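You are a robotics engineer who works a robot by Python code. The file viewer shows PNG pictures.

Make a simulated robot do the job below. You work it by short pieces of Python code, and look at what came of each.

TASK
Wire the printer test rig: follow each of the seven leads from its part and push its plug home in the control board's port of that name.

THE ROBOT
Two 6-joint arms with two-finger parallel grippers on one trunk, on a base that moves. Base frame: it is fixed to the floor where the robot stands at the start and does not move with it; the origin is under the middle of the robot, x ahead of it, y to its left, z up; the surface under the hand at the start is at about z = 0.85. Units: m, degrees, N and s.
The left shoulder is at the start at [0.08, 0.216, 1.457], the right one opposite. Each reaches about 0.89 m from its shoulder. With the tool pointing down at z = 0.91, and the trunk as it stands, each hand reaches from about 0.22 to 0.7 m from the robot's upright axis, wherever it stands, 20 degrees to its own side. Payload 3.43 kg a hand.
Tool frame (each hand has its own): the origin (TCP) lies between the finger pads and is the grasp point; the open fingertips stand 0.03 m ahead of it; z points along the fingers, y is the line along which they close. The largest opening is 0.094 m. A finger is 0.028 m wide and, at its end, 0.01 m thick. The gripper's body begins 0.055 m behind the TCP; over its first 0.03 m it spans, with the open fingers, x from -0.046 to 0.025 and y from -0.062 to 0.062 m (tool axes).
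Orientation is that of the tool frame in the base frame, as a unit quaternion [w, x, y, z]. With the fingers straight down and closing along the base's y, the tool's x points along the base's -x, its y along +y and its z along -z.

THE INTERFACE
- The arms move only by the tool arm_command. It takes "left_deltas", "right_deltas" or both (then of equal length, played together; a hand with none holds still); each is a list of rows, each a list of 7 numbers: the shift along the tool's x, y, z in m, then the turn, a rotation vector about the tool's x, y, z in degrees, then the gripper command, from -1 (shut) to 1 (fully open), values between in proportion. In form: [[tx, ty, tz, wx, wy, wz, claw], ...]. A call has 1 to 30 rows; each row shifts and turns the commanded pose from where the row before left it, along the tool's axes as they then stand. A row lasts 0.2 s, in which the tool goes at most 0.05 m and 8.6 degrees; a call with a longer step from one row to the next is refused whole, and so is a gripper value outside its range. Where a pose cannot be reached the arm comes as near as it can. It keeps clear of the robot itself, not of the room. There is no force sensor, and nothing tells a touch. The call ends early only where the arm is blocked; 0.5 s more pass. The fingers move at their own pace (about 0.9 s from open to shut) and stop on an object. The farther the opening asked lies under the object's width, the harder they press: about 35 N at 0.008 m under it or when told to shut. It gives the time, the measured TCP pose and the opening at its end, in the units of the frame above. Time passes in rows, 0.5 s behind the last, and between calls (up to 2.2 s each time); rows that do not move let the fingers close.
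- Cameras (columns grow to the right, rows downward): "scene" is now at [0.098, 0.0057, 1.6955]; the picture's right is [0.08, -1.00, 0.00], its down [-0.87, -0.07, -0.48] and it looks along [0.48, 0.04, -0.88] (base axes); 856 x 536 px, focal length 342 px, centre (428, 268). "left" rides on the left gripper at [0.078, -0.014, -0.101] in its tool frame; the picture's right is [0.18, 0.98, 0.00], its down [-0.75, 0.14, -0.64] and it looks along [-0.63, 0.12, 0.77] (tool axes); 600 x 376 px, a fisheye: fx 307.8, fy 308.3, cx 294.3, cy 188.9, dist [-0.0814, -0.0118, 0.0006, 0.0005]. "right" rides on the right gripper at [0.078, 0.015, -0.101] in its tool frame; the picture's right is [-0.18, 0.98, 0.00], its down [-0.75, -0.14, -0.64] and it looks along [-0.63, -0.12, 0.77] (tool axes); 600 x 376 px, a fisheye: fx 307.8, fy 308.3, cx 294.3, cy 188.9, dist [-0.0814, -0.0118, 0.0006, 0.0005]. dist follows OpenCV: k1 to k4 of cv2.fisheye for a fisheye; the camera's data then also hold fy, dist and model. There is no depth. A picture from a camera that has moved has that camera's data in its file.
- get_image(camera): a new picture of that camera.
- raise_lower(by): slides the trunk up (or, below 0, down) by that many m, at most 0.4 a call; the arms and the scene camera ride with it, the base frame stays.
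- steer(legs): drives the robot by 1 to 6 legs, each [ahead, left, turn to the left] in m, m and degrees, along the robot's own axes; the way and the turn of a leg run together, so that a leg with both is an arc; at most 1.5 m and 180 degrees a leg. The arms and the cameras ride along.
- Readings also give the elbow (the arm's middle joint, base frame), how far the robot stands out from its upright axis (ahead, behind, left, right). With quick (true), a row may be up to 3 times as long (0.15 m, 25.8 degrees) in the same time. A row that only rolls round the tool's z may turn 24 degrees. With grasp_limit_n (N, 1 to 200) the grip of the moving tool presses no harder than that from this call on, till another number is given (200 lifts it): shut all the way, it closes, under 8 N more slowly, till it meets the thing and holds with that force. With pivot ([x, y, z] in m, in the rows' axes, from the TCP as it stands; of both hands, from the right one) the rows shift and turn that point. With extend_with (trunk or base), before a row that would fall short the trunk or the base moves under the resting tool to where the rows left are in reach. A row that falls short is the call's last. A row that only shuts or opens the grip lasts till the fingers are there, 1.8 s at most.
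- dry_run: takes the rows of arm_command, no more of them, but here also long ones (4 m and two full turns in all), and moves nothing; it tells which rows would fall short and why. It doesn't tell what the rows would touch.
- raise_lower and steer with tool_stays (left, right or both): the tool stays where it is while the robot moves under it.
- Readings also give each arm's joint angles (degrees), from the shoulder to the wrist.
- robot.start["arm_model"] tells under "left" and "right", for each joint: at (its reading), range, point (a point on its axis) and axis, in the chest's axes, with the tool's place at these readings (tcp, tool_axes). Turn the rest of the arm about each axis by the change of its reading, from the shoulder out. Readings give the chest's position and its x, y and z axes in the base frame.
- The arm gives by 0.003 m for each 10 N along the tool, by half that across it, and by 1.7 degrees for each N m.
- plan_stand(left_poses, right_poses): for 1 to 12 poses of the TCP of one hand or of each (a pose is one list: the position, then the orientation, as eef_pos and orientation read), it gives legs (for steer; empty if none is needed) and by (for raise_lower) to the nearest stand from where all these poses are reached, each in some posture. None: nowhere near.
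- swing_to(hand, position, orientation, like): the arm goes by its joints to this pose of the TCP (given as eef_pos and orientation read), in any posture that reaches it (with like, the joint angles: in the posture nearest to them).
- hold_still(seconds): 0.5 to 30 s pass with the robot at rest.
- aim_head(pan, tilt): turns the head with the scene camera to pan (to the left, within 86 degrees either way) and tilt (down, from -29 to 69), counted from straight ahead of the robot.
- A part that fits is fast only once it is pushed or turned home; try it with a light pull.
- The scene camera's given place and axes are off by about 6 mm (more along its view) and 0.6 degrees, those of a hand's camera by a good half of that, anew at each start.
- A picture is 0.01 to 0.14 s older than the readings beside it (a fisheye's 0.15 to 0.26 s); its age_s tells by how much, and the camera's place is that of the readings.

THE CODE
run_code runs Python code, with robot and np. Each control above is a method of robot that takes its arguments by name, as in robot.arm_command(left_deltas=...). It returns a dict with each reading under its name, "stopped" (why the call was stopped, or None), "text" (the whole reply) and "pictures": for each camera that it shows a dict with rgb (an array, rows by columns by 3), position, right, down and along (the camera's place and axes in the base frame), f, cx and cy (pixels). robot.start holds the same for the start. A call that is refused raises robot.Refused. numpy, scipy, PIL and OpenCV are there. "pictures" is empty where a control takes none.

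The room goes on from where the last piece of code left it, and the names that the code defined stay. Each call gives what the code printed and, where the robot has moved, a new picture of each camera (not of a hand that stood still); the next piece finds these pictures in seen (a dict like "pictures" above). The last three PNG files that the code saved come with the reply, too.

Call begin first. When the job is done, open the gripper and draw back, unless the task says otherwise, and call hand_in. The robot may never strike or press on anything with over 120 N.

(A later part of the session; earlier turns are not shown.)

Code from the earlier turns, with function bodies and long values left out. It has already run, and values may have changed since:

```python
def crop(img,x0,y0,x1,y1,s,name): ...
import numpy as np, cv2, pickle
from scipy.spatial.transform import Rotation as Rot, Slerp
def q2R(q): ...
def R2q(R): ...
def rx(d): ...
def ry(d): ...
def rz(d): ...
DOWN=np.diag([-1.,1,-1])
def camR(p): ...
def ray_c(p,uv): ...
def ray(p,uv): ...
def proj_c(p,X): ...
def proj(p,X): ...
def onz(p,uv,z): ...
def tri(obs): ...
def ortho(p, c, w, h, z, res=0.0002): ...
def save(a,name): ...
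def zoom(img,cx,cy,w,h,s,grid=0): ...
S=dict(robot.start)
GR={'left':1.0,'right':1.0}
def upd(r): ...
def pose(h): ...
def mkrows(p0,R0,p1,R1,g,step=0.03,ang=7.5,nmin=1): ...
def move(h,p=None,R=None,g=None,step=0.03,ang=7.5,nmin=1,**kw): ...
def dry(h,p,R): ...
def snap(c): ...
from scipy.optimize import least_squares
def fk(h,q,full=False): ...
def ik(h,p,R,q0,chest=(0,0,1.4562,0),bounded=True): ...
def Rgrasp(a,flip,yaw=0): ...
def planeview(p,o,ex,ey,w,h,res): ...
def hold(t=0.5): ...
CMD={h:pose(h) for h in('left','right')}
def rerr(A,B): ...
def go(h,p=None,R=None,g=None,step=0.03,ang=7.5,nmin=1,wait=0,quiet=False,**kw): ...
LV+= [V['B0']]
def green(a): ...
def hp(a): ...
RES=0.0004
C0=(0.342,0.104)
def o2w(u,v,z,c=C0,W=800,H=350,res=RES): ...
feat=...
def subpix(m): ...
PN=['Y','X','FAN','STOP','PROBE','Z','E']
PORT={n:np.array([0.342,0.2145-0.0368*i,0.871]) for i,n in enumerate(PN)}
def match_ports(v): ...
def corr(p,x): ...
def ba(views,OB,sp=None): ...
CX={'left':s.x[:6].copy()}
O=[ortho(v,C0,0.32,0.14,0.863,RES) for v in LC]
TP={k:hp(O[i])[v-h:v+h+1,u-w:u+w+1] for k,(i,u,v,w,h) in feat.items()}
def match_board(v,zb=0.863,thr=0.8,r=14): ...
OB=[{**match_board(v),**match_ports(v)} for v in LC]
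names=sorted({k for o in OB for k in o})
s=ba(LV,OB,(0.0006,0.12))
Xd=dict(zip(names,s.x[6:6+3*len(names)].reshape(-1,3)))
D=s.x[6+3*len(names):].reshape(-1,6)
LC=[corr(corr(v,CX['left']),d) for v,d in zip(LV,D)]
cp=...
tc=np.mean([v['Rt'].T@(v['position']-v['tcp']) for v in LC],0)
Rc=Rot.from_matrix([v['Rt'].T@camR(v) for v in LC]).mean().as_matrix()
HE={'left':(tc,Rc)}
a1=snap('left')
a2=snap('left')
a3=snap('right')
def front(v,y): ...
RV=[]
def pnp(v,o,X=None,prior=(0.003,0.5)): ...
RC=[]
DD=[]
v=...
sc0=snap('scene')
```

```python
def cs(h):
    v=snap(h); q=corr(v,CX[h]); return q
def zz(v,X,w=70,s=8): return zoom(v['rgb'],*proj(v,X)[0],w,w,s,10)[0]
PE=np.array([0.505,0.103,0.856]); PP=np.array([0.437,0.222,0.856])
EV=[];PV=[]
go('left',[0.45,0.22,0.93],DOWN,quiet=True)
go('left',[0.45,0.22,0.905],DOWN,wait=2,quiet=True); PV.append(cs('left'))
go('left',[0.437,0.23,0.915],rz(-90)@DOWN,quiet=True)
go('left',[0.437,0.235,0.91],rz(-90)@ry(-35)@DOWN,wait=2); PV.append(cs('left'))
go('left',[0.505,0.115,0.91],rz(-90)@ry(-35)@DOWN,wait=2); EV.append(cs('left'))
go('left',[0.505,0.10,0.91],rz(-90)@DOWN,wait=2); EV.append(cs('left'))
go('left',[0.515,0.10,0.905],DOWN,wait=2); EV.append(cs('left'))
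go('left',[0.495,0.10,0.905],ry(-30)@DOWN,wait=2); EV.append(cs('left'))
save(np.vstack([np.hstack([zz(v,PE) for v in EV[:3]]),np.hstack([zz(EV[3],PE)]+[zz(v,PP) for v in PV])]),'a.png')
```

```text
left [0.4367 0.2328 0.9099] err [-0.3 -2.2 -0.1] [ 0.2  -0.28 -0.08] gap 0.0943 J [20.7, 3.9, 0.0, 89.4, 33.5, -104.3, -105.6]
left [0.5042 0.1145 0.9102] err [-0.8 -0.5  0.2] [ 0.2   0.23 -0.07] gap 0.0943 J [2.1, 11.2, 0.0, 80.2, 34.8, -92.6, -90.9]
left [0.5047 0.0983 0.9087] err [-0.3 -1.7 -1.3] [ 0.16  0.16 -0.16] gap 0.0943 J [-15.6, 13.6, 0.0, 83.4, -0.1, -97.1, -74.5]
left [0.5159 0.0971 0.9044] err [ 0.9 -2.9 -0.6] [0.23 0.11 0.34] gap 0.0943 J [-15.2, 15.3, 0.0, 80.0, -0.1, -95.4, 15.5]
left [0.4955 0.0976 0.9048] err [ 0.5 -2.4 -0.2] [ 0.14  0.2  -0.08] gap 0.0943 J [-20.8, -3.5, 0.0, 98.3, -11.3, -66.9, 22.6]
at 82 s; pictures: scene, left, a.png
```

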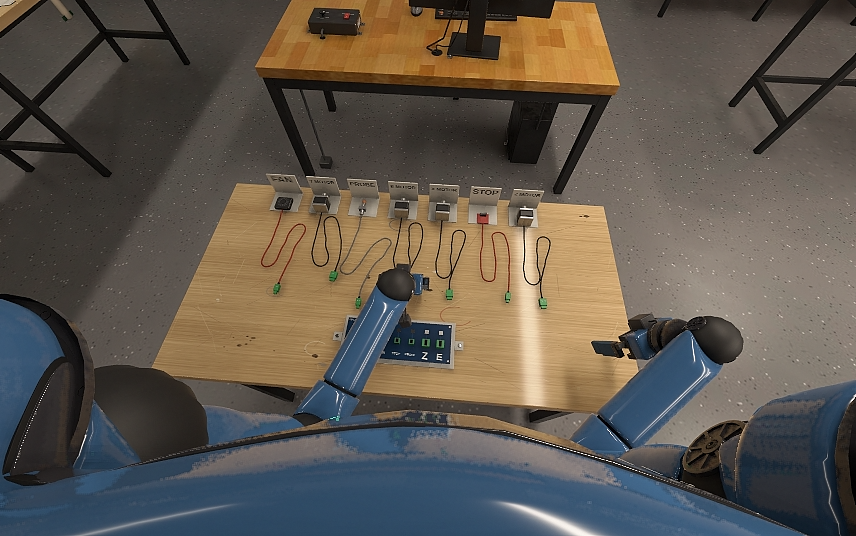

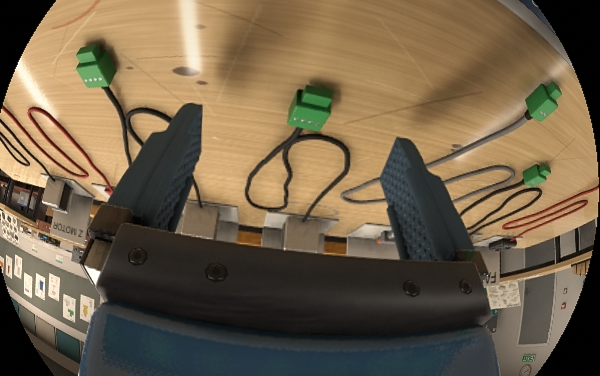

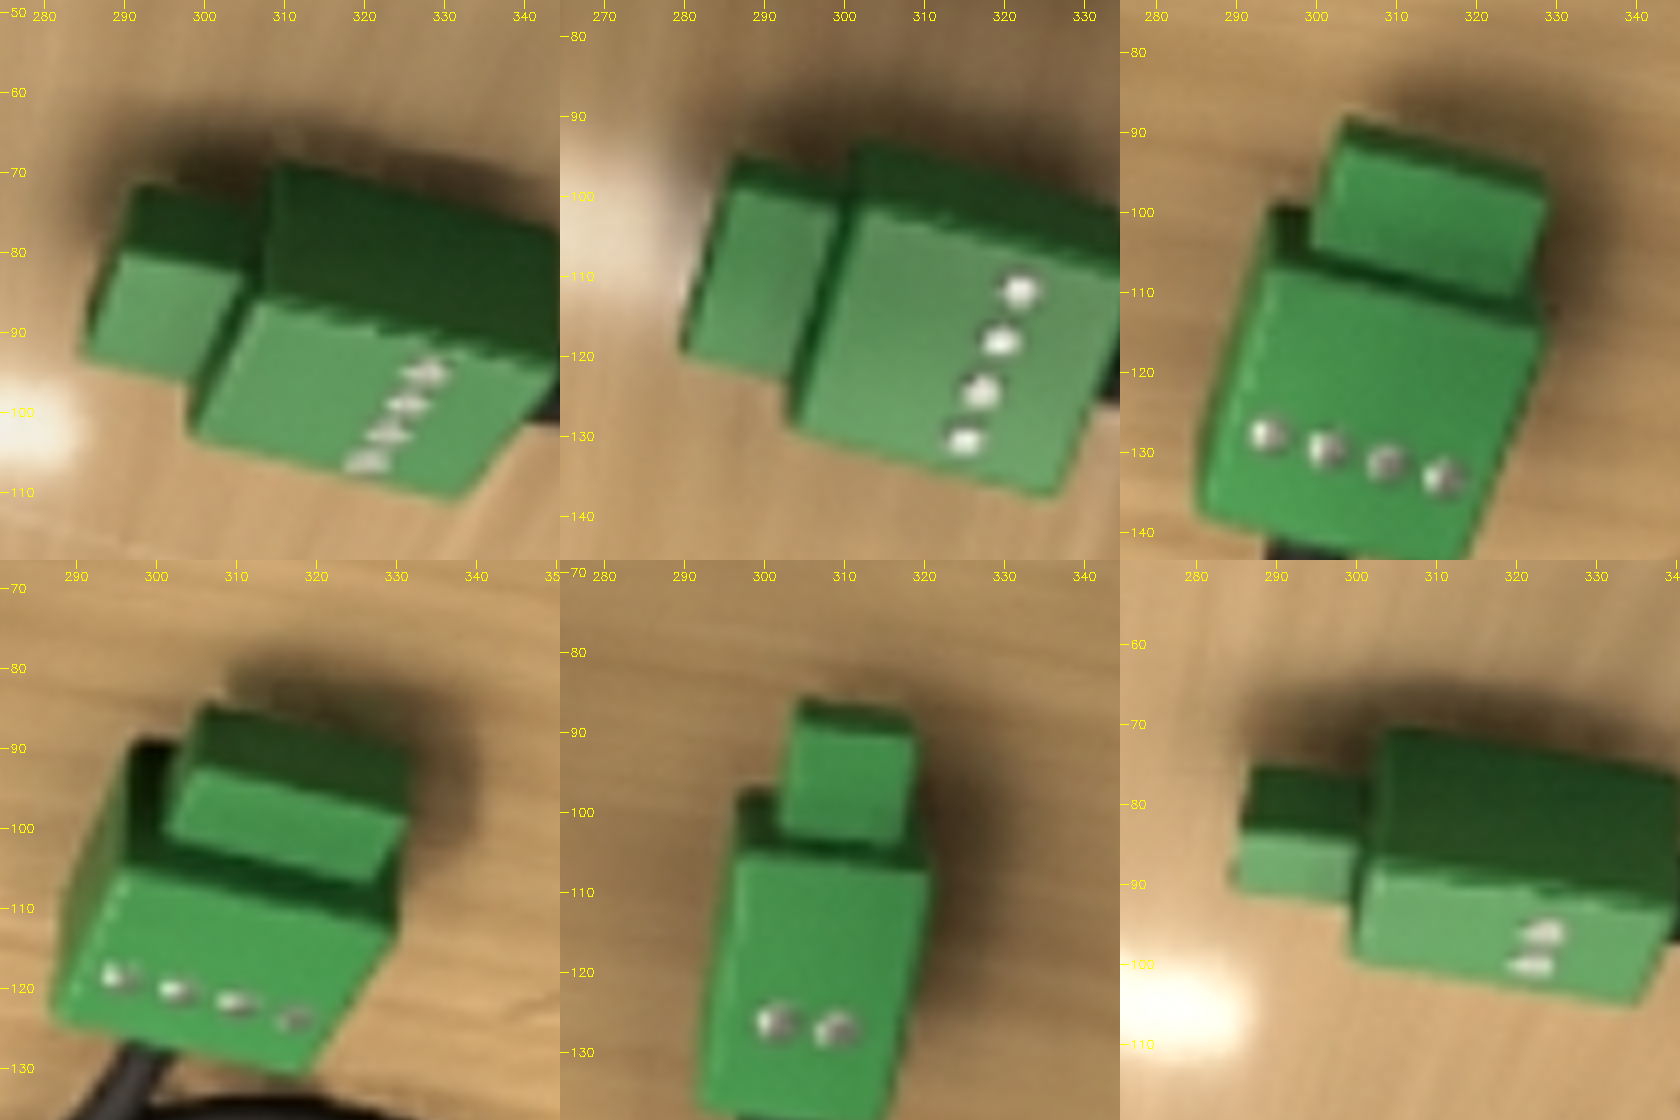

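```python
from scipy.ndimage import map_coordinates
# plug frame: x = nose direction, y = width, z = top (screws); origin at the shoulder on the axis. dims = L,W,H,l,w,h
def boxes(d): return [(np.array([-d[0],-d[1]/2,-d[2]/2]),np.array([0,d[1]/2,d[2]/2])),(np.array([0,-d[4]/2,-d[5]/2]),np.array([d[3],d[4]/2,d[5]/2]))]
SAMP=[]
for bi in(0,1):
    for ax in range(3):
        o=[a for a in range(3) if a!=ax]
        for s1 in(0,1):
            for s2 in(0,1):
                for t in np.linspace(0.12,0.88,9):
                    f=np.zeros(3);f[ax]=t;f[o[0]]=s1;f[o[1]]=s2
                    SAMP.append((bi,ax,*f))
SAMP=np.array(SAMP)
def spts(d):
    B=boxes(d); lo=np.array([B[0][0],B[1][0]])[SAMP[:,0].astype(int)]; hi=np.array([B[0][1],B[1][1]])[SAMP[:,0].astype(int)]
    return lo+(hi-lo)*SAMP[:,2:]
def hitbox(c,X,lo,hi,eps=0.00015):
    dd=X-c; dd=np.where(np.abs(dd)<1e-12,1e-12,dd)
    t1=(lo+eps-c)/dd;t2=(hi-eps-c)/dd
    tn=np.minimum(t1,t2).max(1);tf=np.maximum(t1,t2).min(1)
    return (tn<tf)&(tn<1)&(tf>0)
def visible(v,p,R,d):
    c=R.T@(v['position']-p); X=spts(d); vis=np.ones(len(X),bool)
    for lo,hi in boxes(d): vis&=~hitbox(c,X,lo,hi,0.00003)
    return vis
def edge_obs(v,p,R,d,rad=3.0,occ=None):
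    X=spts(d); vis=visible(v,p,R,d); Xw=X@R.T+p
    if occ is not None: vis&=~occ(v,Xw)
    ids=np.where(vis)[0]
    uv=proj(v,Xw[ids]); tg=proj(v,Xw[ids]+0.0005*R.T[SAMP[ids,1].astype(int)])-uv
    ln=np.linalg.norm(tg,axis=1); tg/=ln[:,None]; nr=np.c_[-tg[:,1],tg[:,0]]
    ss=np.arange(-rad-1,rad+1.01,0.25); img=v['rgb'].astype(np.float32)
    prof=0
    for k in(-1,0,1):
        Q=uv[:,None]+ss[None,:,None]*nr[:,None]+k*tg[:,None]
        prof=prof+np.stack([map_coordinates(img[...,c],[Q[...,1],Q[...,0]],order=1,mode='nearest') for c in range(3)],-1)/3
    g=np.linalg.norm(prof[:,8:]-prof[:,:-8],axis=2); s2=ss[4:-4]
    j=np.argmax(g*np.exp(-0.5*(s2/(rad*0.9))**2),1); off=[];ok=[]
    for i,jj in enumerate(j):
        while 0<jj<len(s2)-1 and max(g[i,jj-1],g[i,jj+1])>g[i,jj]: jj+= 1 if g[i,jj+1]>g[i,jj-1] else -1
        good=0<jj<len(s2)-1 and g[i,jj]>18 and ln[i]>0.25
        a,b=max(jj-4,0),min(jj+5,len(s2)); w=np.maximum(g[i,a:b]-0.7*g[i,jj],0)+1e-9
        off.append((w*s2[a:b]).sum()/w.sum()); ok.append(good)
    off=np.array(off);ok=np.array(ok,bool)
    return ids[ok],(uv+off[:,None]*nr)[ok],nr[ok]
def fit_plug(views,p,R,d,prior=(0.003,0.003,0.003,5,5,5),fitd=False,vshift=0,rads=(4,3,2,1.5,1.5),occ=None):
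    p0,R0,d0=np.array(p,float),R,np.array(d,float); pr=np.r_[prior[:3],np.radians(prior[3:])]
    nv=len(views); x=np.zeros(12+3*nv)
    def un(x): return p0+R0@x[:3],R0@Rot.from_rotvec(x[3:6]).as_matrix(),d0+(x[6:12] if fitd else 0)
    def vw(x,i):
        if not vshift: return views[i]
        q=dict(views[i]); q['position']=q['position']+x[12+3*i:15+3*i]; return q
    for rad in rads:
        E=[edge_obs(vw(x,i),*un(x),rad,occ) for i in range(nv)]
        def f(x):
            p,R,d=un(x); Xw=spts(d)@R.T+p
            r=[((proj(vw(x,i),Xw[e[0]])-e[1])*e[2]).sum(1) for i,e in enumerate(E)]
            return np.concatenate(r)
        def ff(x):
            r=f(x); c=rad/5
            return np.r_[np.sign(r)*c*np.sqrt(np.log1p((r/c)**2)),0.6*x[:6]/pr,0.3*x[6:12]/0.003,0.6*x[12:]/(vshift or 1)]
        x=least_squares(ff,x,x_scale=0.001,method='lm').x
    r=f(x)
    return (*un(x),[vw(x,i) for i in range(nv)],(round(float(np.median(np.abs(r))),2),len(r)))
def overlay(v,p,R,d,w=80,s=7,extra=None,ctr=None):
    a,M=zoom(v['rgb'],*proj(v,p-0.005*R[:,0] if ctr is None else ctr)[0],w,w,s)
    uv=proj(v,spts(d)[visible(v,p,R,d)]@R.T+p)
    for u in uv@M[:,:2].T+M[:,2]: cv2.circle(a,(int(round(u[0])),int(round(u[1]))),1,(255,0,255),-1)
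    if extra is not None:
        for u in proj(v,extra)@M[:,:2].T+M[:,2]: cv2.circle(a,(int(round(u[0])),int(round(u[1]))),1,(0,255,255),-1)
    return a
def sil(v,p,R,d,x0,y0,w,ss=3):
    m=np.zeros((w*ss,w*ss),np.uint8)
    for lo,hi in boxes(d):
        C=np.array([[a,b,c] for a in(lo[0],hi[0]) for b in(lo[1],hi[1]) for c in(lo[2],hi[2])])
        uv=(proj(v,C@R.T+p)-[x0,y0]+0.5)*ss-0.5
        cv2.fillConvexPoly(m,cv2.convexHull(np.round(uv*16).astype(np.int32)),255,cv2.LINE_8,4)
    return cv2.resize(m,(w,w),interpolation=cv2.INTER_AREA)/255.
def coarse(v,guess,d,z,yaws=np.arange(-60,61,4),w=110):
    c=proj(v,guess)[0]; x0,y0=int(c[0]-w/2),int(c[1]-w/2)
    img=cv2.copyMakeBorder(v['rgb'],100,100,100,100,cv2.BORDER_CONSTANT)[y0+100:y0+100+w,x0+100:x0+100+w]
    m=(green(img)>0.15).astype(np.uint8); N,lab,st,cen=cv2.connectedComponentsWithStats(m)
    j=min([j for j in range(1,N) if st[j,4]>60],key=lambda j:np.hypot(*(cen[j]-w/2))); m=lab==j
    best=None; yy,xx=np.mgrid[:w,:w]
    for yaw in yaws:
        R=rz(180+yaw); p=onz(v,cen[j]+[x0,y0],z)[0]+0.007*R[:,0]
        for _ in range(2):
            s=sil(v,p,R,d,x0,y0,w); cc=np.array([(s*xx).sum(),(s*yy).sum()])/s.sum()
            p=p+onz(v,cen[j]+[x0,y0],z)[0]-onz(v,cc+[x0,y0],z)[0]
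        s=sil(v,p,R,d,x0,y0,w); e=np.abs(s-m).sum()/m.sum()
        if best is None or e<best[0]: best=(e,p,R,yaw)
    return best
D4=np.array([0.022,0.019,0.012,0.009,0.014,0.006]); D2=np.array([0.022,0.013,0.012,0.009,0.008,0.006])
e,p,R,yaw=coarse(EV[2],PE,D4,0.856); print(e,p,yaw)
p,R,d,vs,q=fit_plug(EV,p,R,D4,fitd=True,vshift=0.0007,rads=(5,4,3,2,1.5,1.5)); print(p,Rot.from_matrix(R).as_euler('ZYX',degrees=True),d*1000,q)
ims=[overlay(v,p,R,d) for v in vs]; EP=(p,R,d)
e,p,R,yaw=coarse(PV[0],PP,D2,0.856); print(e,p,yaw)
p,R,d,vs,q=fit_plug(PV,p,R,D2,fitd=True,vshift=0.0007,rads=(5,4,3,2,1.5,1.5)); print(p,Rot.from_matrix(R).as_euler('ZYX',degrees=True),d*1000,q)
ims+=[overlay(v,p,R,d) for v in vs]
save(np.vstack([np.hstack(ims[:3]),np.hstack(ims[3:])]),'a.png')
```

```text
0.2153401876509916 [0.5026 0.1029 0.856 ] -4
[0.5022 0.1023 0.8569] [174.8542  -0.438   -0.5277] [20.     18.3704 11.4499  7.6807 13.7028  5.1824] (0.19, 555)
0.20784313725490194 [0.4357 0.2209 0.856 ] 4
[0.4353 0.2211 0.8559] [-178.1289   -0.1058   -1.2859] [19.8176 12.6411 11.3109  8.0923  7.6722  5.3493] (0.21, 295)
at 82 s; pictures: a.png
```

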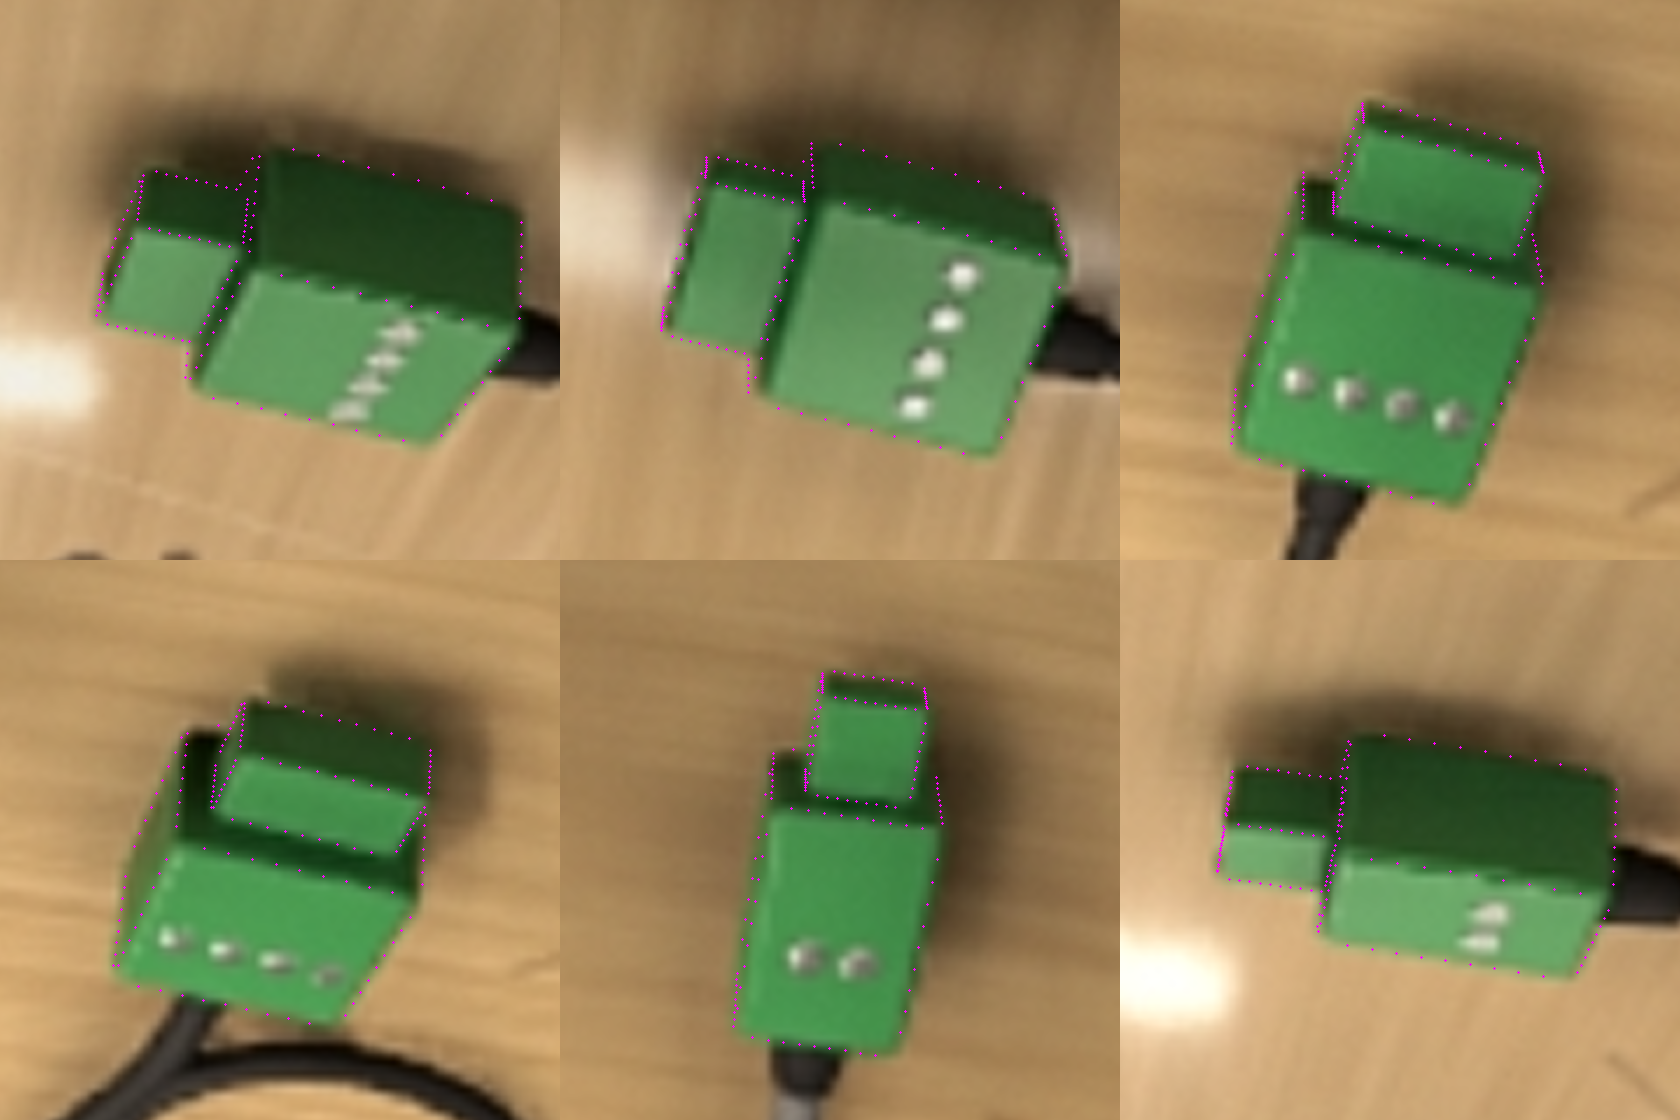

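```python
D4=np.array([0.020,0.0185,0.0115,0.008,0.0137,0.0053]); D2=np.array([0.020,0.0126,0.0114,0.008,0.0077,0.0053])
def grasp_pose(p,yaw,a=45,s=0.0155,clear=0.0012,zt=0.850):
    R=rz(yaw)@ry(a)@DOWN
    corner=np.array([p[0],p[1],zt+clear])+rz(yaw)@np.array([s,0,0])
    return corner-R@np.array([-0.014,0,0.03]),R
gp,gR=grasp_pose(EP[0],-5); print(gp)
for cz in (1.40,1.456,1.50):
  for bx in (0.06,0.09,0.12,0.15,0.18):
    out=[]
    for by in(0,-0.11):
      for up in (0,0.04):
        q,e=ik('left',gp+[0,0,up],gR,[0,20,0,60,0,-100,0],(bx,by,cz,0),bounded=False); out.append('%4d %5d %.3f |'%(q[3],q[5],e/10))
    print(cz,bx,*out)
go('left',[0.48,0.15,0.96],DOWN)
Rr=rz(100)@ry(-50)@DOWN
print(dry('right',[0.27,-0.35,0.98],Rr))
go('right',[0.27,-0.35,0.98],Rr)
v=cs('right'); save(planeview(v,[0.1,0,0.7],[1,0,0],[0,0,-1],1.0,1.2,0.001),'a.png')
```

```text
[0.5289 0.1    0.8823]
1.4 0.06   40  -121 0.000 |   53  -131 0.000 |   48  -125 0.000 |   58  -134 0.000 |
1.4 0.09   54  -127 0.000 |   63  -135 0.000 |   59  -130 0.000 |   68  -138 0.000 |
1.4 0.12   64  -131 0.000 |   72  -138 0.000 |   68  -133 0.000 |   76  -141 0.000 |
1.4 0.15   72  -133 0.000 |   79  -140 0.000 |   76  -136 0.000 |   84  -143 0.000 |
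1.4 0.18   79  -135 0.000 |   86  -142 0.000 |   83  -137 0.000 |   90  -144 0.000 |
1.456 0.06   12  -100 0.005 |   33  -117 0.000 |   12  -102 0.000 |   42  -121 0.000 |
1.456 0.09   32  -112 0.000 |   49  -123 0.000 |   41  -116 0.000 |   55  -126 0.000 |
1.456 0.12   47  -118 0.000 |   60  -127 0.000 |   54  -121 0.000 |   65  -130 0.000 |
1.456 0.15   58  -122 0.000 |   68  -130 0.000 |   63  -124 0.000 |   73  -132 0.000 |
1.456 0.18   66  -124 0.000 |   76  -132 0.000 |   71  -127 0.000 |   80  -134 0.000 |
1.5 0.06   12   -91 0.018 |   12   -99 0.007 |   12   -93 0.013 |   12  -101 0.001 |
1.5 0.09   12   -94 0.008 |   29  -110 0.000 |   12   -96 0.003 |   40  -115 0.000 |
1.5 0.12   22  -102 0.000 |   46  -117 0.000 |   36  -109 0.000 |   52  -120 0.000 |
1.5 0.15   42  -111 0.000 |   57  -121 0.000 |   49  -114 0.000 |   62  -124 0.000 |
1.5 0.18   53  -114 0.000 |   65  -123 0.000 |   59  -117 0.000 |   70  -126 0.000 |
left [0.4793 0.1482 0.9593] err [-0.7 -1.8 -0.7] [ 0.   -0.23 -0.11] gap 0.0943 J [-9.6, 8.4, 0.0, 99.2, 0.0, -107.4, 9.5]
right hand would fall short: row 2, 3, 4 (row 2: joint 5 at its end (1 is at the shoulder); short by 0.021 m and 16.0 degrees; no clear posture reaches the last pose from here; it does with the base -0.212 m ahead and -0.212 to the left; with extend_with the robot looks for a place from which the rows are in reach)
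time: 84.7
left_eef_pos: [0.4781, 0.1489, 0.9596]
left_orientation: [0.002, 0.001, 1.0, 0.001]
left_finger_gap: 0.0943
left_joint angles: [-9.6, 8.4, 0.0, 99.4, -0.1, -107.5, 9.4]
left_elbow: [0.1657, 0.1994, 1.1036]
right_eef_pos: [0.3324, -0.3853, 0.978]
right_orientation: [0.207, -0.404, 0.881, 0.133]
right_finger_gap: 0.0943
right_joint angles: [51.6, -4.5, 0.0, 113.1, 29.9, -115.3, -89.4]
rig
right [ 0.3324 -0.3853  0.978 ] err [ 62.4 -35.3  -2. ] [-20.66   9.54 -48.4 ] gap 0.0943 J [51.6, -4.5, 0.0, 113.1, 29.9, -115.3, -89.4]
Traceback (most recent call last):
  File "code14", line 18, in <module>
    go('right',[0.27,-0.35,0.98],Rr)
    ~~^^^^^^^^^^^^^^^^^^^^^^^^^^^^^^
  File "code6", line 20, in go
    if not ok: raise RuntimeError('move not completed')
               ^^^^^^^^^^^^^^^^^^^^^^^^^^^^^^^^^^^^^^^^
RuntimeError: move not completed
at 85 s; pictures: scene, right, left
```

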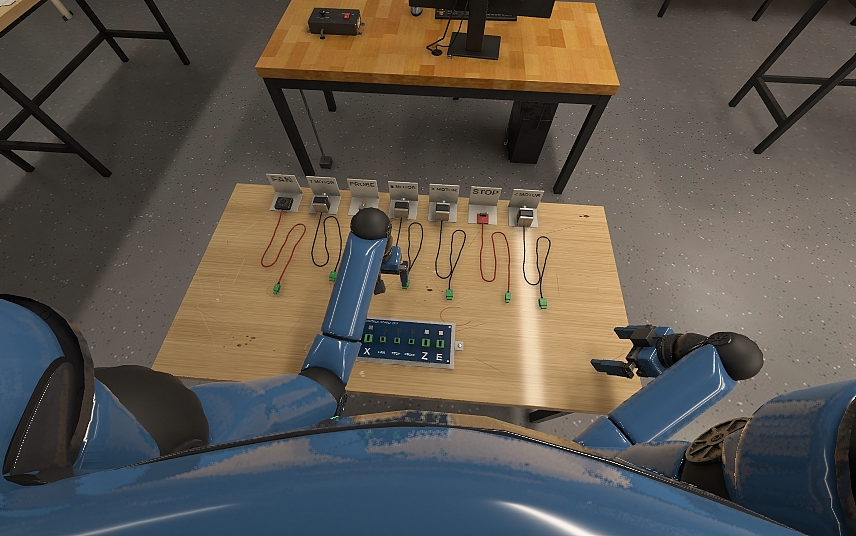

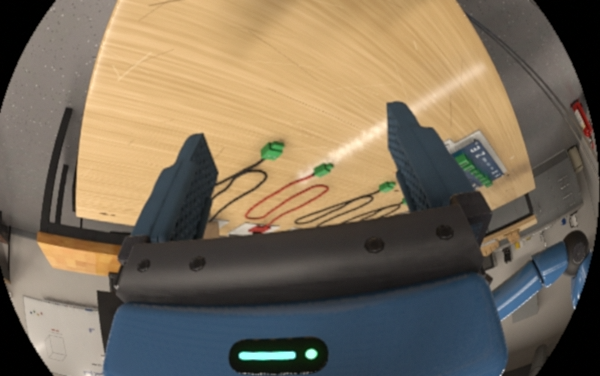

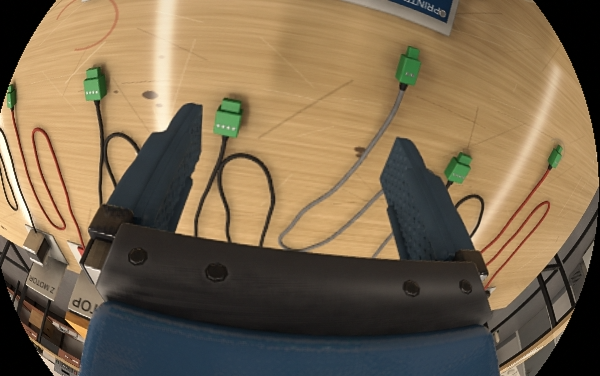

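```python
def grasp_pose(p,yaw,a=55,s=0.0115,clear=0.0012,zt=0.850):
    R=rz(yaw)@ry(a)@DOWN
    corner=np.array([p[0],p[1],zt+clear])+rz(yaw)@np.array([s,0,0])
    return corner-R@np.array([-0.014,0,0.03]),R
for pp in [(0.455,0.05),(0.46,-0.08),(0.46,0.2),(0.46,0.3)]:
  for yaw in (50,60,75,90):
    gp,gR=grasp_pose(pp,yaw); out=[]
    for up in(0,0.05):
        q,e=ik('left',gp+[0,0,up],gR,[0,20,0,60,0,-100,yaw],bounded=False); out.append(str(np.round(q).astype(int))+' %.3f'%e)
    print(pp,yaw,*out)
RI=rz(-90)@ry(-35)@DOWN
for n in PN:
    for up in (0.03,0.08): print(n,np.round(ik('left',PORT[n]+[0,0.02,up],RI,[0,0,0,100,30,-100,-90],bounded=False)[0]),end=' ')
    print()
def toolcam(v,h):
    q=dict(v); q['position']=HE[h][0]; q['right'],q['down'],q['along']=HE[h][1].T; return q
def cs(h):
    v=snap(h); q=corr(v,CX[h]); tc,Rc=HE[h]
    R1=camR(q)@Rc.T; t1=q['position']-R1@tc
    R=Rot.from_matrix([R1,v['Rt']]).mean(weights=[0.65,0.35]).as_matrix(); t=0.6*t1+0.4*v['tcp']
    q['position']=t+R@tc; q['right'],q['down'],q['along']=(R@Rc).T; q['tcp']=t;q['Rt']=R;q['h']=h
    return q
def G(gap): return float(np.clip(gap/0.0943*2-1,-1,1))
def finger_pts(gap):
    o=[]
    for sg in(1,-1):
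        for x in np.linspace(-0.014,0.014,15): o.append([x,sg*gap/2,0.03])
        for z in np.linspace(0,0.03,15): o+=[[0.014,sg*gap/2,z],[-0.014,sg*gap/2,z]]
    return np.array(o)
go('right',[0.36,-0.30,0.97],DOWN)
go('left',EP[0]+[0.01,0,0.06],rz(-5)@DOWN,g=G(0.04),wait=5)
v=cs('left'); tv=toolcam(v,'left')
a,M=zoom(v['rgb'],300,140,200,140,6)
for u in proj(tv,finger_pts(v['gap']))@M[:,:2].T+M[:,2]: cv2.circle(a,(int(u[0]),int(u[1])),2,(0,255,255),-1)
save(a,'a.png')
```

```text
(0.455, 0.05) 50 [  -2   36    0   25   41 -100   44] 0.000 [  -2   27    0   50   44 -112   56] 0.000
(0.455, 0.05) 60 [   1   26    0   44   46 -101   55] 0.000 [   1   21    0   60   48 -109   64] 0.000
(0.455, 0.05) 75 [  3  15   0  60  51 -96  67] 0.000 [   3   12    0   73   53 -102   76] 0.000
(0.455, 0.05) 90 [  5   6   0  72  55 -87  78] 0.000 [  5   4   0  84  55 -92  85] 0.000
(0.46, -0.08) 50 [-16  43   0  12  48 -84  49] 0.064 [-16  34   0  38  49 -98  62] 0.000
(0.46, -0.08) 60 [-15  32   0  32  52 -87  60] 0.000 [-15  26   0  53  53 -96  72] 0.000
(0.46, -0.08) 75 [-14  19   0  55  56 -81  76] 0.000 [-14  15   0  69  55 -88  85] 0.000
(0.46, -0.08) 90 [-15   9   0  69  57 -71  88] 0.000 [-15   6   0  81  55 -76  96] 0.000
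(0.46, 0.2) 50 [  15   43    0   12   29 -100   29] 0.054 [  15   33    0   40   32 -119   39] 0.000
(0.46, 0.2) 60 [  18   36    0   24   35 -104   37] 0.000 [  18   28    0   50   38 -118   48] 0.000
(0.46, 0.2) 75 [  22   23    0   47   43 -106   52] 0.000 [  22   19    0   63   46 -114   60] 0.000
(0.46, 0.2) 90 [  25   14    0   62   49 -101   63] 0.000 [  25   11    0   74   51 -108   71] 0.000
(0.46, 0.3) 50 [  25   45    0   12   21 -100   22] 0.169 [  25   48    0   12   22 -110   23] 0.034
(0.46, 0.3) 60 [ 28  44   0  12  26 -99  27] 0.114 [  28   40    0   27   29 -115   33] 0.000
(0.46, 0.3) 75 [ 32  42   0  12  34 -99  34] 0.011 [  32   30    0   47   38 -117   47] 0.000
(0.46, 0.3) 90 [  36   25    0   44   43 -105   51] 0.000 [  36   21    0   61   46 -113   60] 0.000
Y [  27.  -10.    0.  103.   33. -108. -111.] Y [  27.   -9.    0.  112.   34. -115. -105.] 
X [  20.  -12.    0.  105.   34. -104. -105.] X [  20.  -12.    0.  114.   35. -111. -100.] 
FAN [  13.  -13.    0.  106.   35. -100.  -99.] FAN [  13.  -13.    0.  115.   36. -107.  -94.] 
STOP [  5. -14.   0. 107.  35. -95. -93.] STOP [   5.  -14.    0.  116.   36. -103.  -88.] 
PROBE [ -2. -15.   0. 107.  35. -91. -87.] PROBE [ -2. -14.   0. 116.  35. -98. -81.] 
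Z [-10. -14.   0. 107.  34. -87. -80.] Z [-10. -14.   0. 116.  35. -94. -75.] 
E [-17. -13.   0. 106.  34. -83. -74.] E [-17. -13.   0. 115.  33. -90. -69.] 
right [ 0.36   -0.2975  0.9707] err [0.  2.5 0.7] [-0.46  0.    0.23] gap 0.0943 J [16.3, -8.5, 0.0, 120.3, -0.5, -111.6, -16.6]
left [0.5119 0.0996 0.9163] err [-0.3 -2.7 -0.6] [-0.12 -0.11 -0.04] gap 0.0393 J [-15.0, 14.5, 0.0, 83.5, 0.1, -97.9, 9.9]
at 88 s; pictures: scene, right, left, a.png
```

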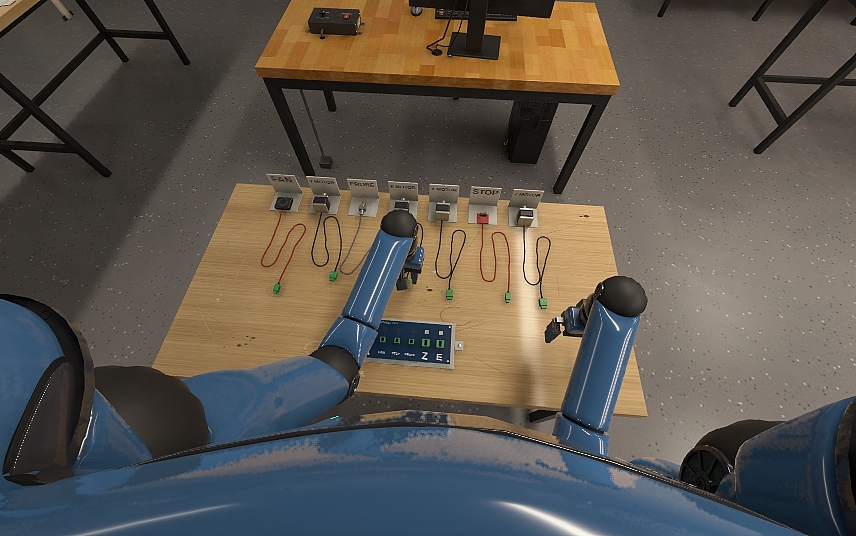

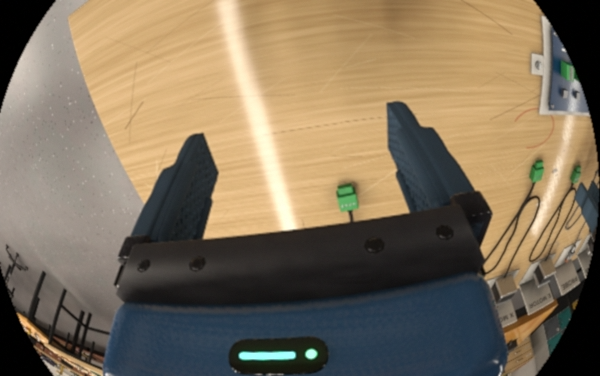

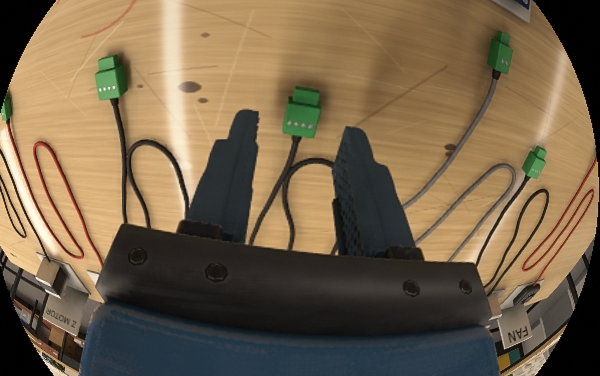

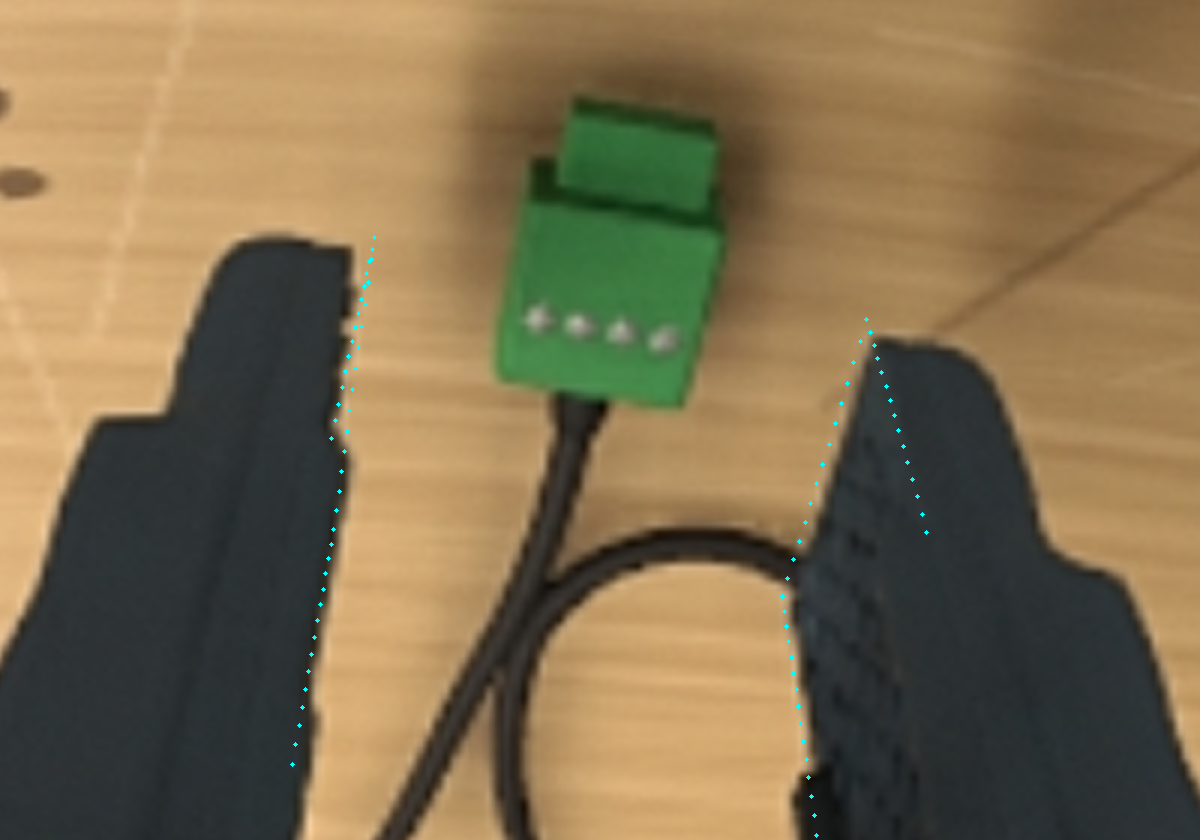

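```python
def sync(h,v,al=0.7):
    p,R=CMD[h]; CMD[h]=(p+al*(v['tcp']-p),Rot.from_rotvec(al*np.radians(rerr(R,v['Rt']))).as_matrix()@R)
def yaw_of(R): return (np.degrees(np.arctan2(-R[1,0],-R[0,0])))
def find(v,guess,d,yaws=np.arange(-60,61,4),z=0.856):
    e,p,R,yaw=coarse(v,np.array([guess[0],guess[1],z]),d,z,yaws)
    p,R,_,_,q=fit_plug([v],p,R,d,prior=(0.003,0.003,0.0002,0.5,0.5,5),rads=(3,2,1.5))
    print('plug',p,'yaw',round(yaw_of(R),1),'fit',q,'sil',round(e,2)); return p,R
def grip(h,g,**kw):
    GR[h]=g; r=upd(robot.arm_command(**{h+'_deltas':[[0,0,0,0,0,0,g]]},**kw)); print('gap',S[h+'_finger_gap']); return r
sync('left',v,0.9)
p,R=find(v,EP[0],D4)
yaw=yaw_of(R); c=p-0.010*R[:,0]
go('left',[c[0],c[1],0.905],rz(yaw)@DOWN)
go('left',[c[0],c[1],0.8825],step=0.008,wait=1)
v1=cs('left')
grip('left',-1)
v2=cs('left')
go('left',[c[0],c[1],0.8925],step=0.008,wait=1)
v3=cs('left')
save(np.hstack([zoom(x['rgb'],300,140,120,120,4)[0] for x in(v1,v2,v3)]),'a.png')
```

```text
plug [0.5032 0.102  0.856 ] yaw -5.5 fit (0.17, 154) sil 0.1
left [0.5134 0.1023 0.9054] err [0.3 1.3 0.4] [ 0.46  0.09 -0.12] gap 0.0393 J [-14.8, 14.7, 0.0, 81.1, -0.4, -95.9, 9.2]
left [0.5148 0.1011 0.8817] err [ 1.7  0.1 -0.8] [ 0.46  0.09 -0.12] gap 0.0393 J [-14.8, 15.2, 0.0, 76.2, -0.4, -91.6, 9.2]
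gap 0.0178
left [0.5133 0.1009 0.8935] err [ 0.2 -0.1  1. ] [ 0.46  0.09 -0.12] gap 0.0178 J [-14.9, 15.0, 0.0, 78.3, -0.4, -93.5, 9.3]
at 92 s; pictures: scene, left, a.png
```

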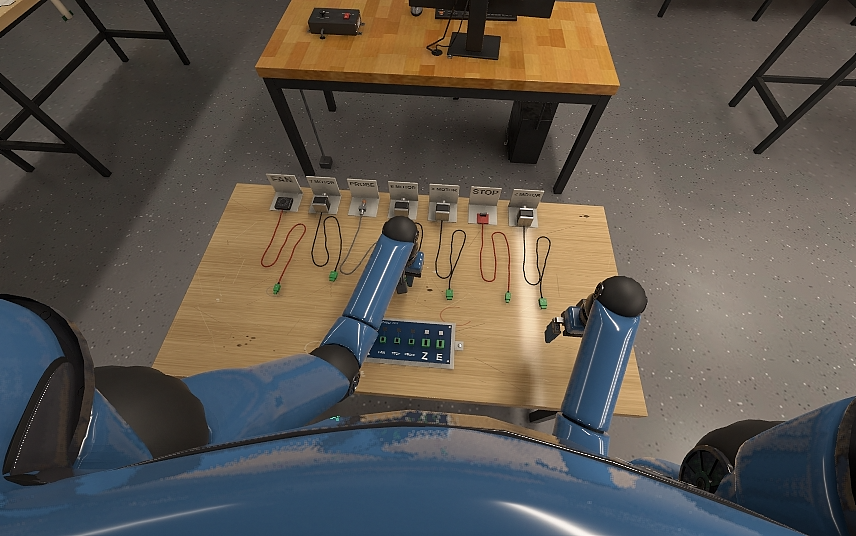

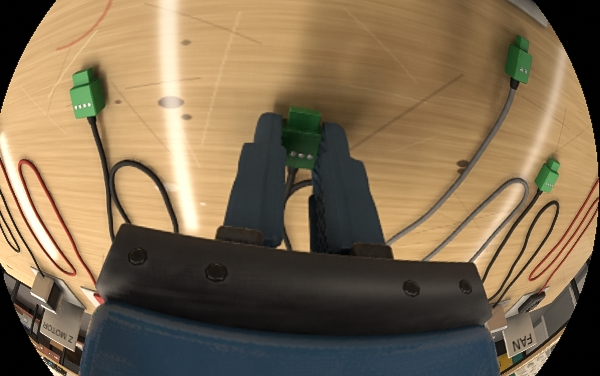

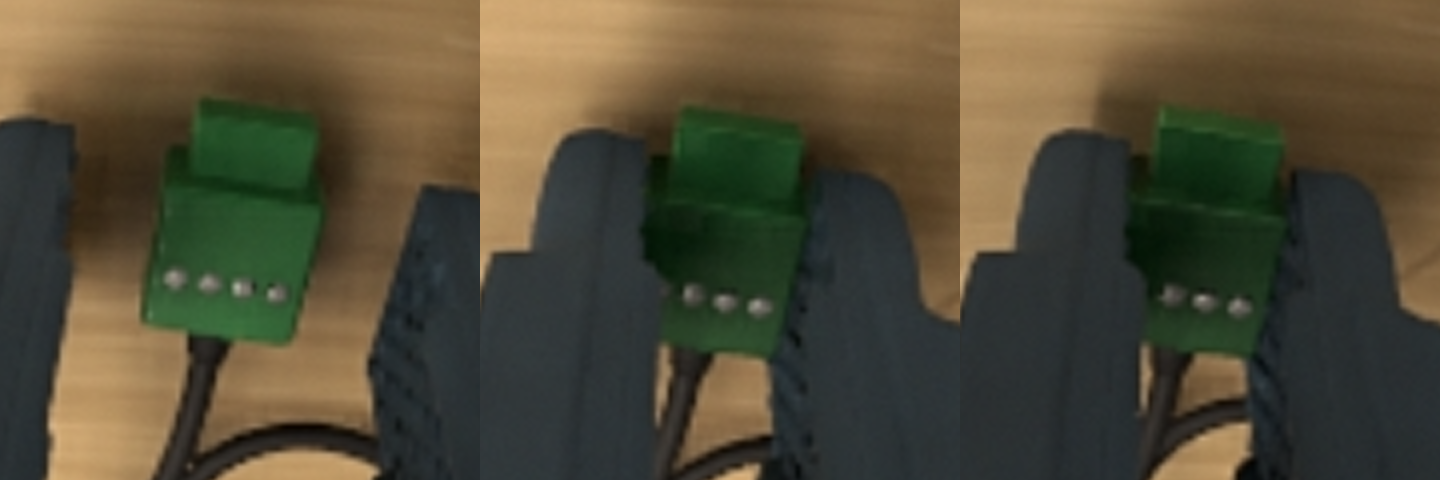

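```python
go('left',[0.465,0.05,0.895],rz(85)@DOWN,step=0.01)
go('left',[0.465,0.05,0.882],step=0.006,wait=1)
grip('left',G(0.04))
go('left',[0.465,0.05,0.92],step=0.015,wait=2)
v=cs('left')
p,R=find(v,(0.464,0.04),D4,np.arange(40,130,4))
save(overlay(v,p,R,D4),'a.png')
```

```text
left [0.4674 0.0512 0.8944] err [ 2.4  1.2 -0.6] [ 0.34  0.31 -0.03] gap 0.0178 J [-23.1, 10.3, 0.0, 85.0, -0.2, -95.7, 108.1]
left [0.4675 0.0515 0.8808] err [ 2.5  1.5 -1.2] [ 0.42  0.23 -0.19] gap 0.0178 J [-23.2, 10.4, 0.0, 82.8, -0.2, -93.5, 108.0]
gap 0.0397
left [0.4649 0.05   0.9198] err [-0.1  0.  -0.2] [ 0.33  0.15 -0.19] gap 0.0397 J [-23.4, 10.4, 0.0, 89.7, -0.2, -100.4, 108.2]
plug [0.4567 0.0513 0.856 ] yaw 29.8 fit (0.44, 70) sil 0.23
at 98 s; pictures: scene, left, a.png
```

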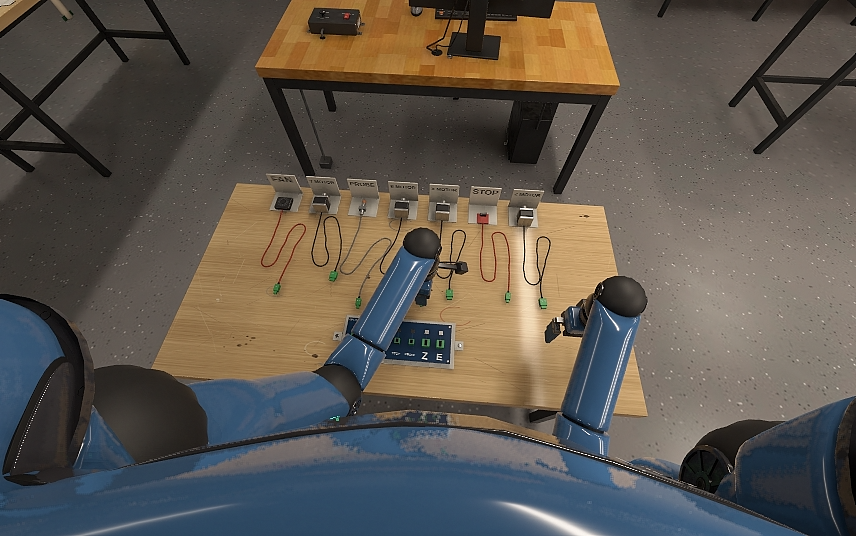

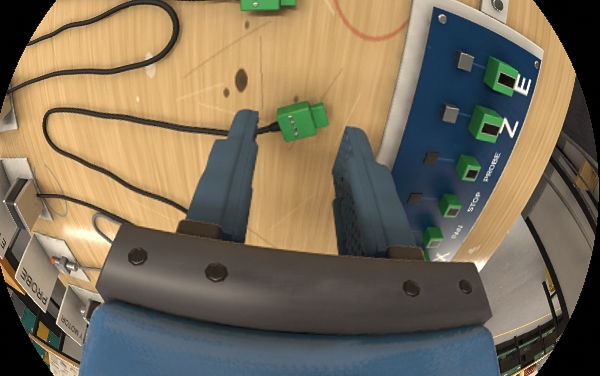

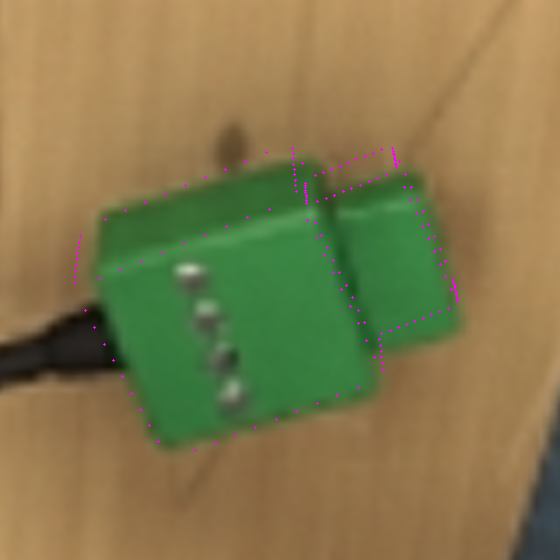

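```python
def top_grasp(h,p,R,gap=0.04,z=0.882):
    yaw=yaw_of(R); c=p-0.010*R[:,0]
    go(h,[c[0],c[1],max(0.905,CMD[h][0][2]-0.02)],rz(yaw)@DOWN,g=G(gap),quiet=True)
    go(h,[c[0],c[1],z],step=0.008,wait=1)
    grip(h,-1)
def path(h,poses,g=None,step=0.01,ang=6,wait=1,**kw):
    if g is not None: GR[h]=g
    p0,R0=CMD[h]; rows=[]
    for p,R in poses:
        rows+=mkrows(p0,R0,np.array(p,float),R,GR[h],step,ang); p0,R0=np.array(p,float),R
    rows+=[[0,0,0,0,0,0,GR[h]]]*wait; ok=True
    for i in range(0,len(rows),30):
        r=upd(robot.arm_command(**{h+'_deltas':rows[i:i+30]},**kw))
        if r['stopped'] or 'short' in r['text']: ok=False; print([l for l in r['text'].split('\n') if 'short' in l or 'stop' in l]); break
    p1,R1=pose(h); CMD[h]=(p0,R0) if ok else (p1,R1)
    print(h,p1,'err',np.round((p1-p0)*1000,1),np.round(rerr(R0,R1),2),'gap',S[h+'_finger_gap'],'J',S[h+'_joint angles'])
    if not ok: raise RuntimeError('path not completed')
sync('left',v,0.5)
p,R=find(v,(0.457,0.05),D4,np.arange(-20,60,4))
top_grasp('left',p,R)
c=CMD['left'][0]
path('left',[([c[0],c[1],0.90],CMD['left'][1]),([0.47,0.13,0.90],rz(100)@DOWN),([0.47,0.12,0.885],rz(100)@DOWN),([0.465,0.05,0.885],rz(85)@DOWN),([0.465,0.05,0.8815],rz(85)@DOWN)])
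v1=cs('left')
grip('left',G(0.023)); v2=cs('left')
save(np.hstack([zoom(x['rgb'],300,140,120,120,4)[0] for x in(v1,v2)]),'a.png')
```

```text
plug [0.4555 0.0526 0.856 ] yaw 21.6 fit (0.21, 140) sil 0.09
left [0.4641 0.0587 0.8822] err [-0.7  2.4  0.2] [0.09 0.13 0.21] gap 0.0397 J [-22.3, 9.6, 0.0, 83.8, 0.0, -93.5, 44.1]
gap 0.0179
left [0.4648 0.0515 0.8809] err [-0.2  1.5 -0.6] [-0.08  0.08  0.22] gap 0.0179 J [-23.1, 10.0, 0.0, 83.2, 0.0, -93.2, 108.4]
gap 0.0243
at 109 s; pictures: scene, left, a.png
```

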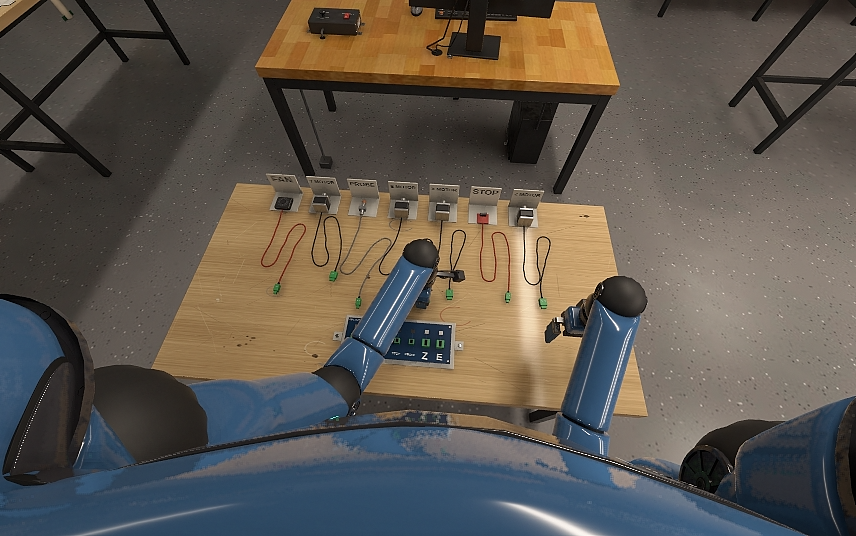

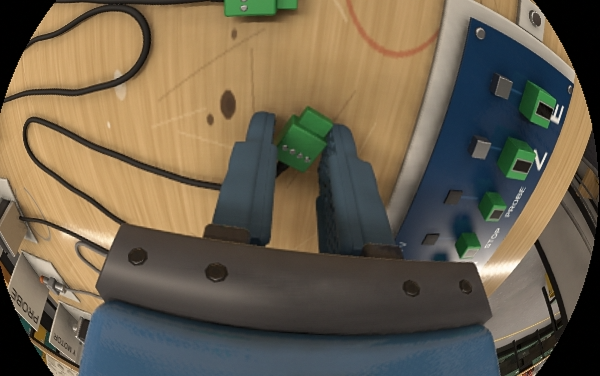

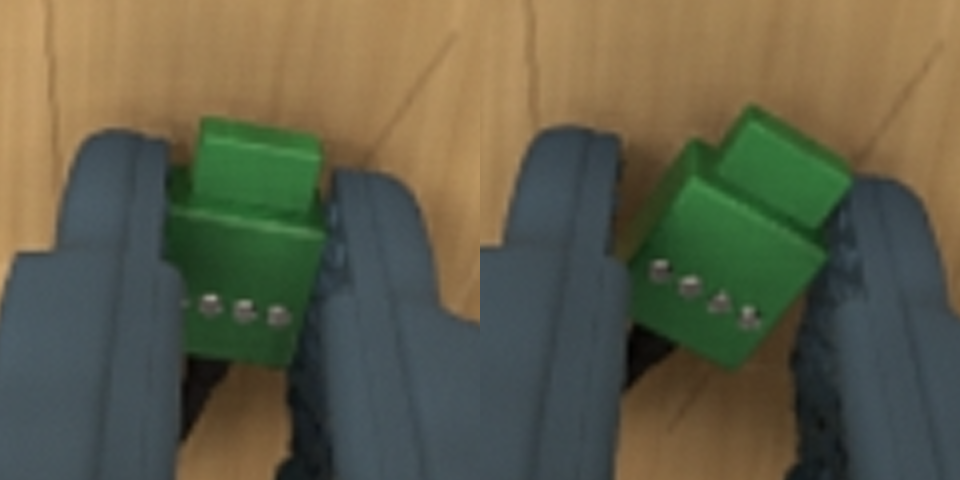

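```python
grip('left',-1); v0=cs('left')
grip('left',G(0.020)); v1=cs('left')
c,Rc_=CMD['left']; sh=c+rz(85)@np.array([-0.010,0,0])
ims=[v0,v1]
def tp(a): 
    f=a/55; return grasp_pose(sh,85,a,0.024+(0.0105-0.024)*f,0.0015)
for a0,a1 in((0,18),(18,36),(36,55)):
    path('left',[tp(a) for a in np.linspace(a0,a1,5)[1:]]); ims.append(cs('left'))
Z=[zoom(x['rgb'],300,140,120,120,4)[0] for x in ims]
save(np.vstack([np.hstack(Z[:3]),np.hstack(Z[3:]+[Z[0]*0])]),'a.png')
```

```text
gap 0.0177
gap 0.025
left [0.4657 0.0568 0.8836] err [ 0.2  1.3 -0.8] [ 0.   -0.18  0.27] gap 0.0248 J [-13.7, 7.3, 0.0, 85.3, 17.8, -89.6, 99.1]
left [0.4663 0.0629 0.8855] err [0.3 1.5 1.5] [-0.22 -0.31  0.08] gap 0.0248 J [-4.6, 7.2, 0.0, 80.1, 36.2, -87.8, 88.1]
left [0.4667 0.0681 0.879 ] err [ 0.2  1.1 -1.2] [ 0.06  0.13 -0.  ] gap 0.0248 J [2.9, 10.4, 0.0, 66.4, 54.3, -88.8, 74.8]
at 115 s; pictures: scene, left, a.png
```

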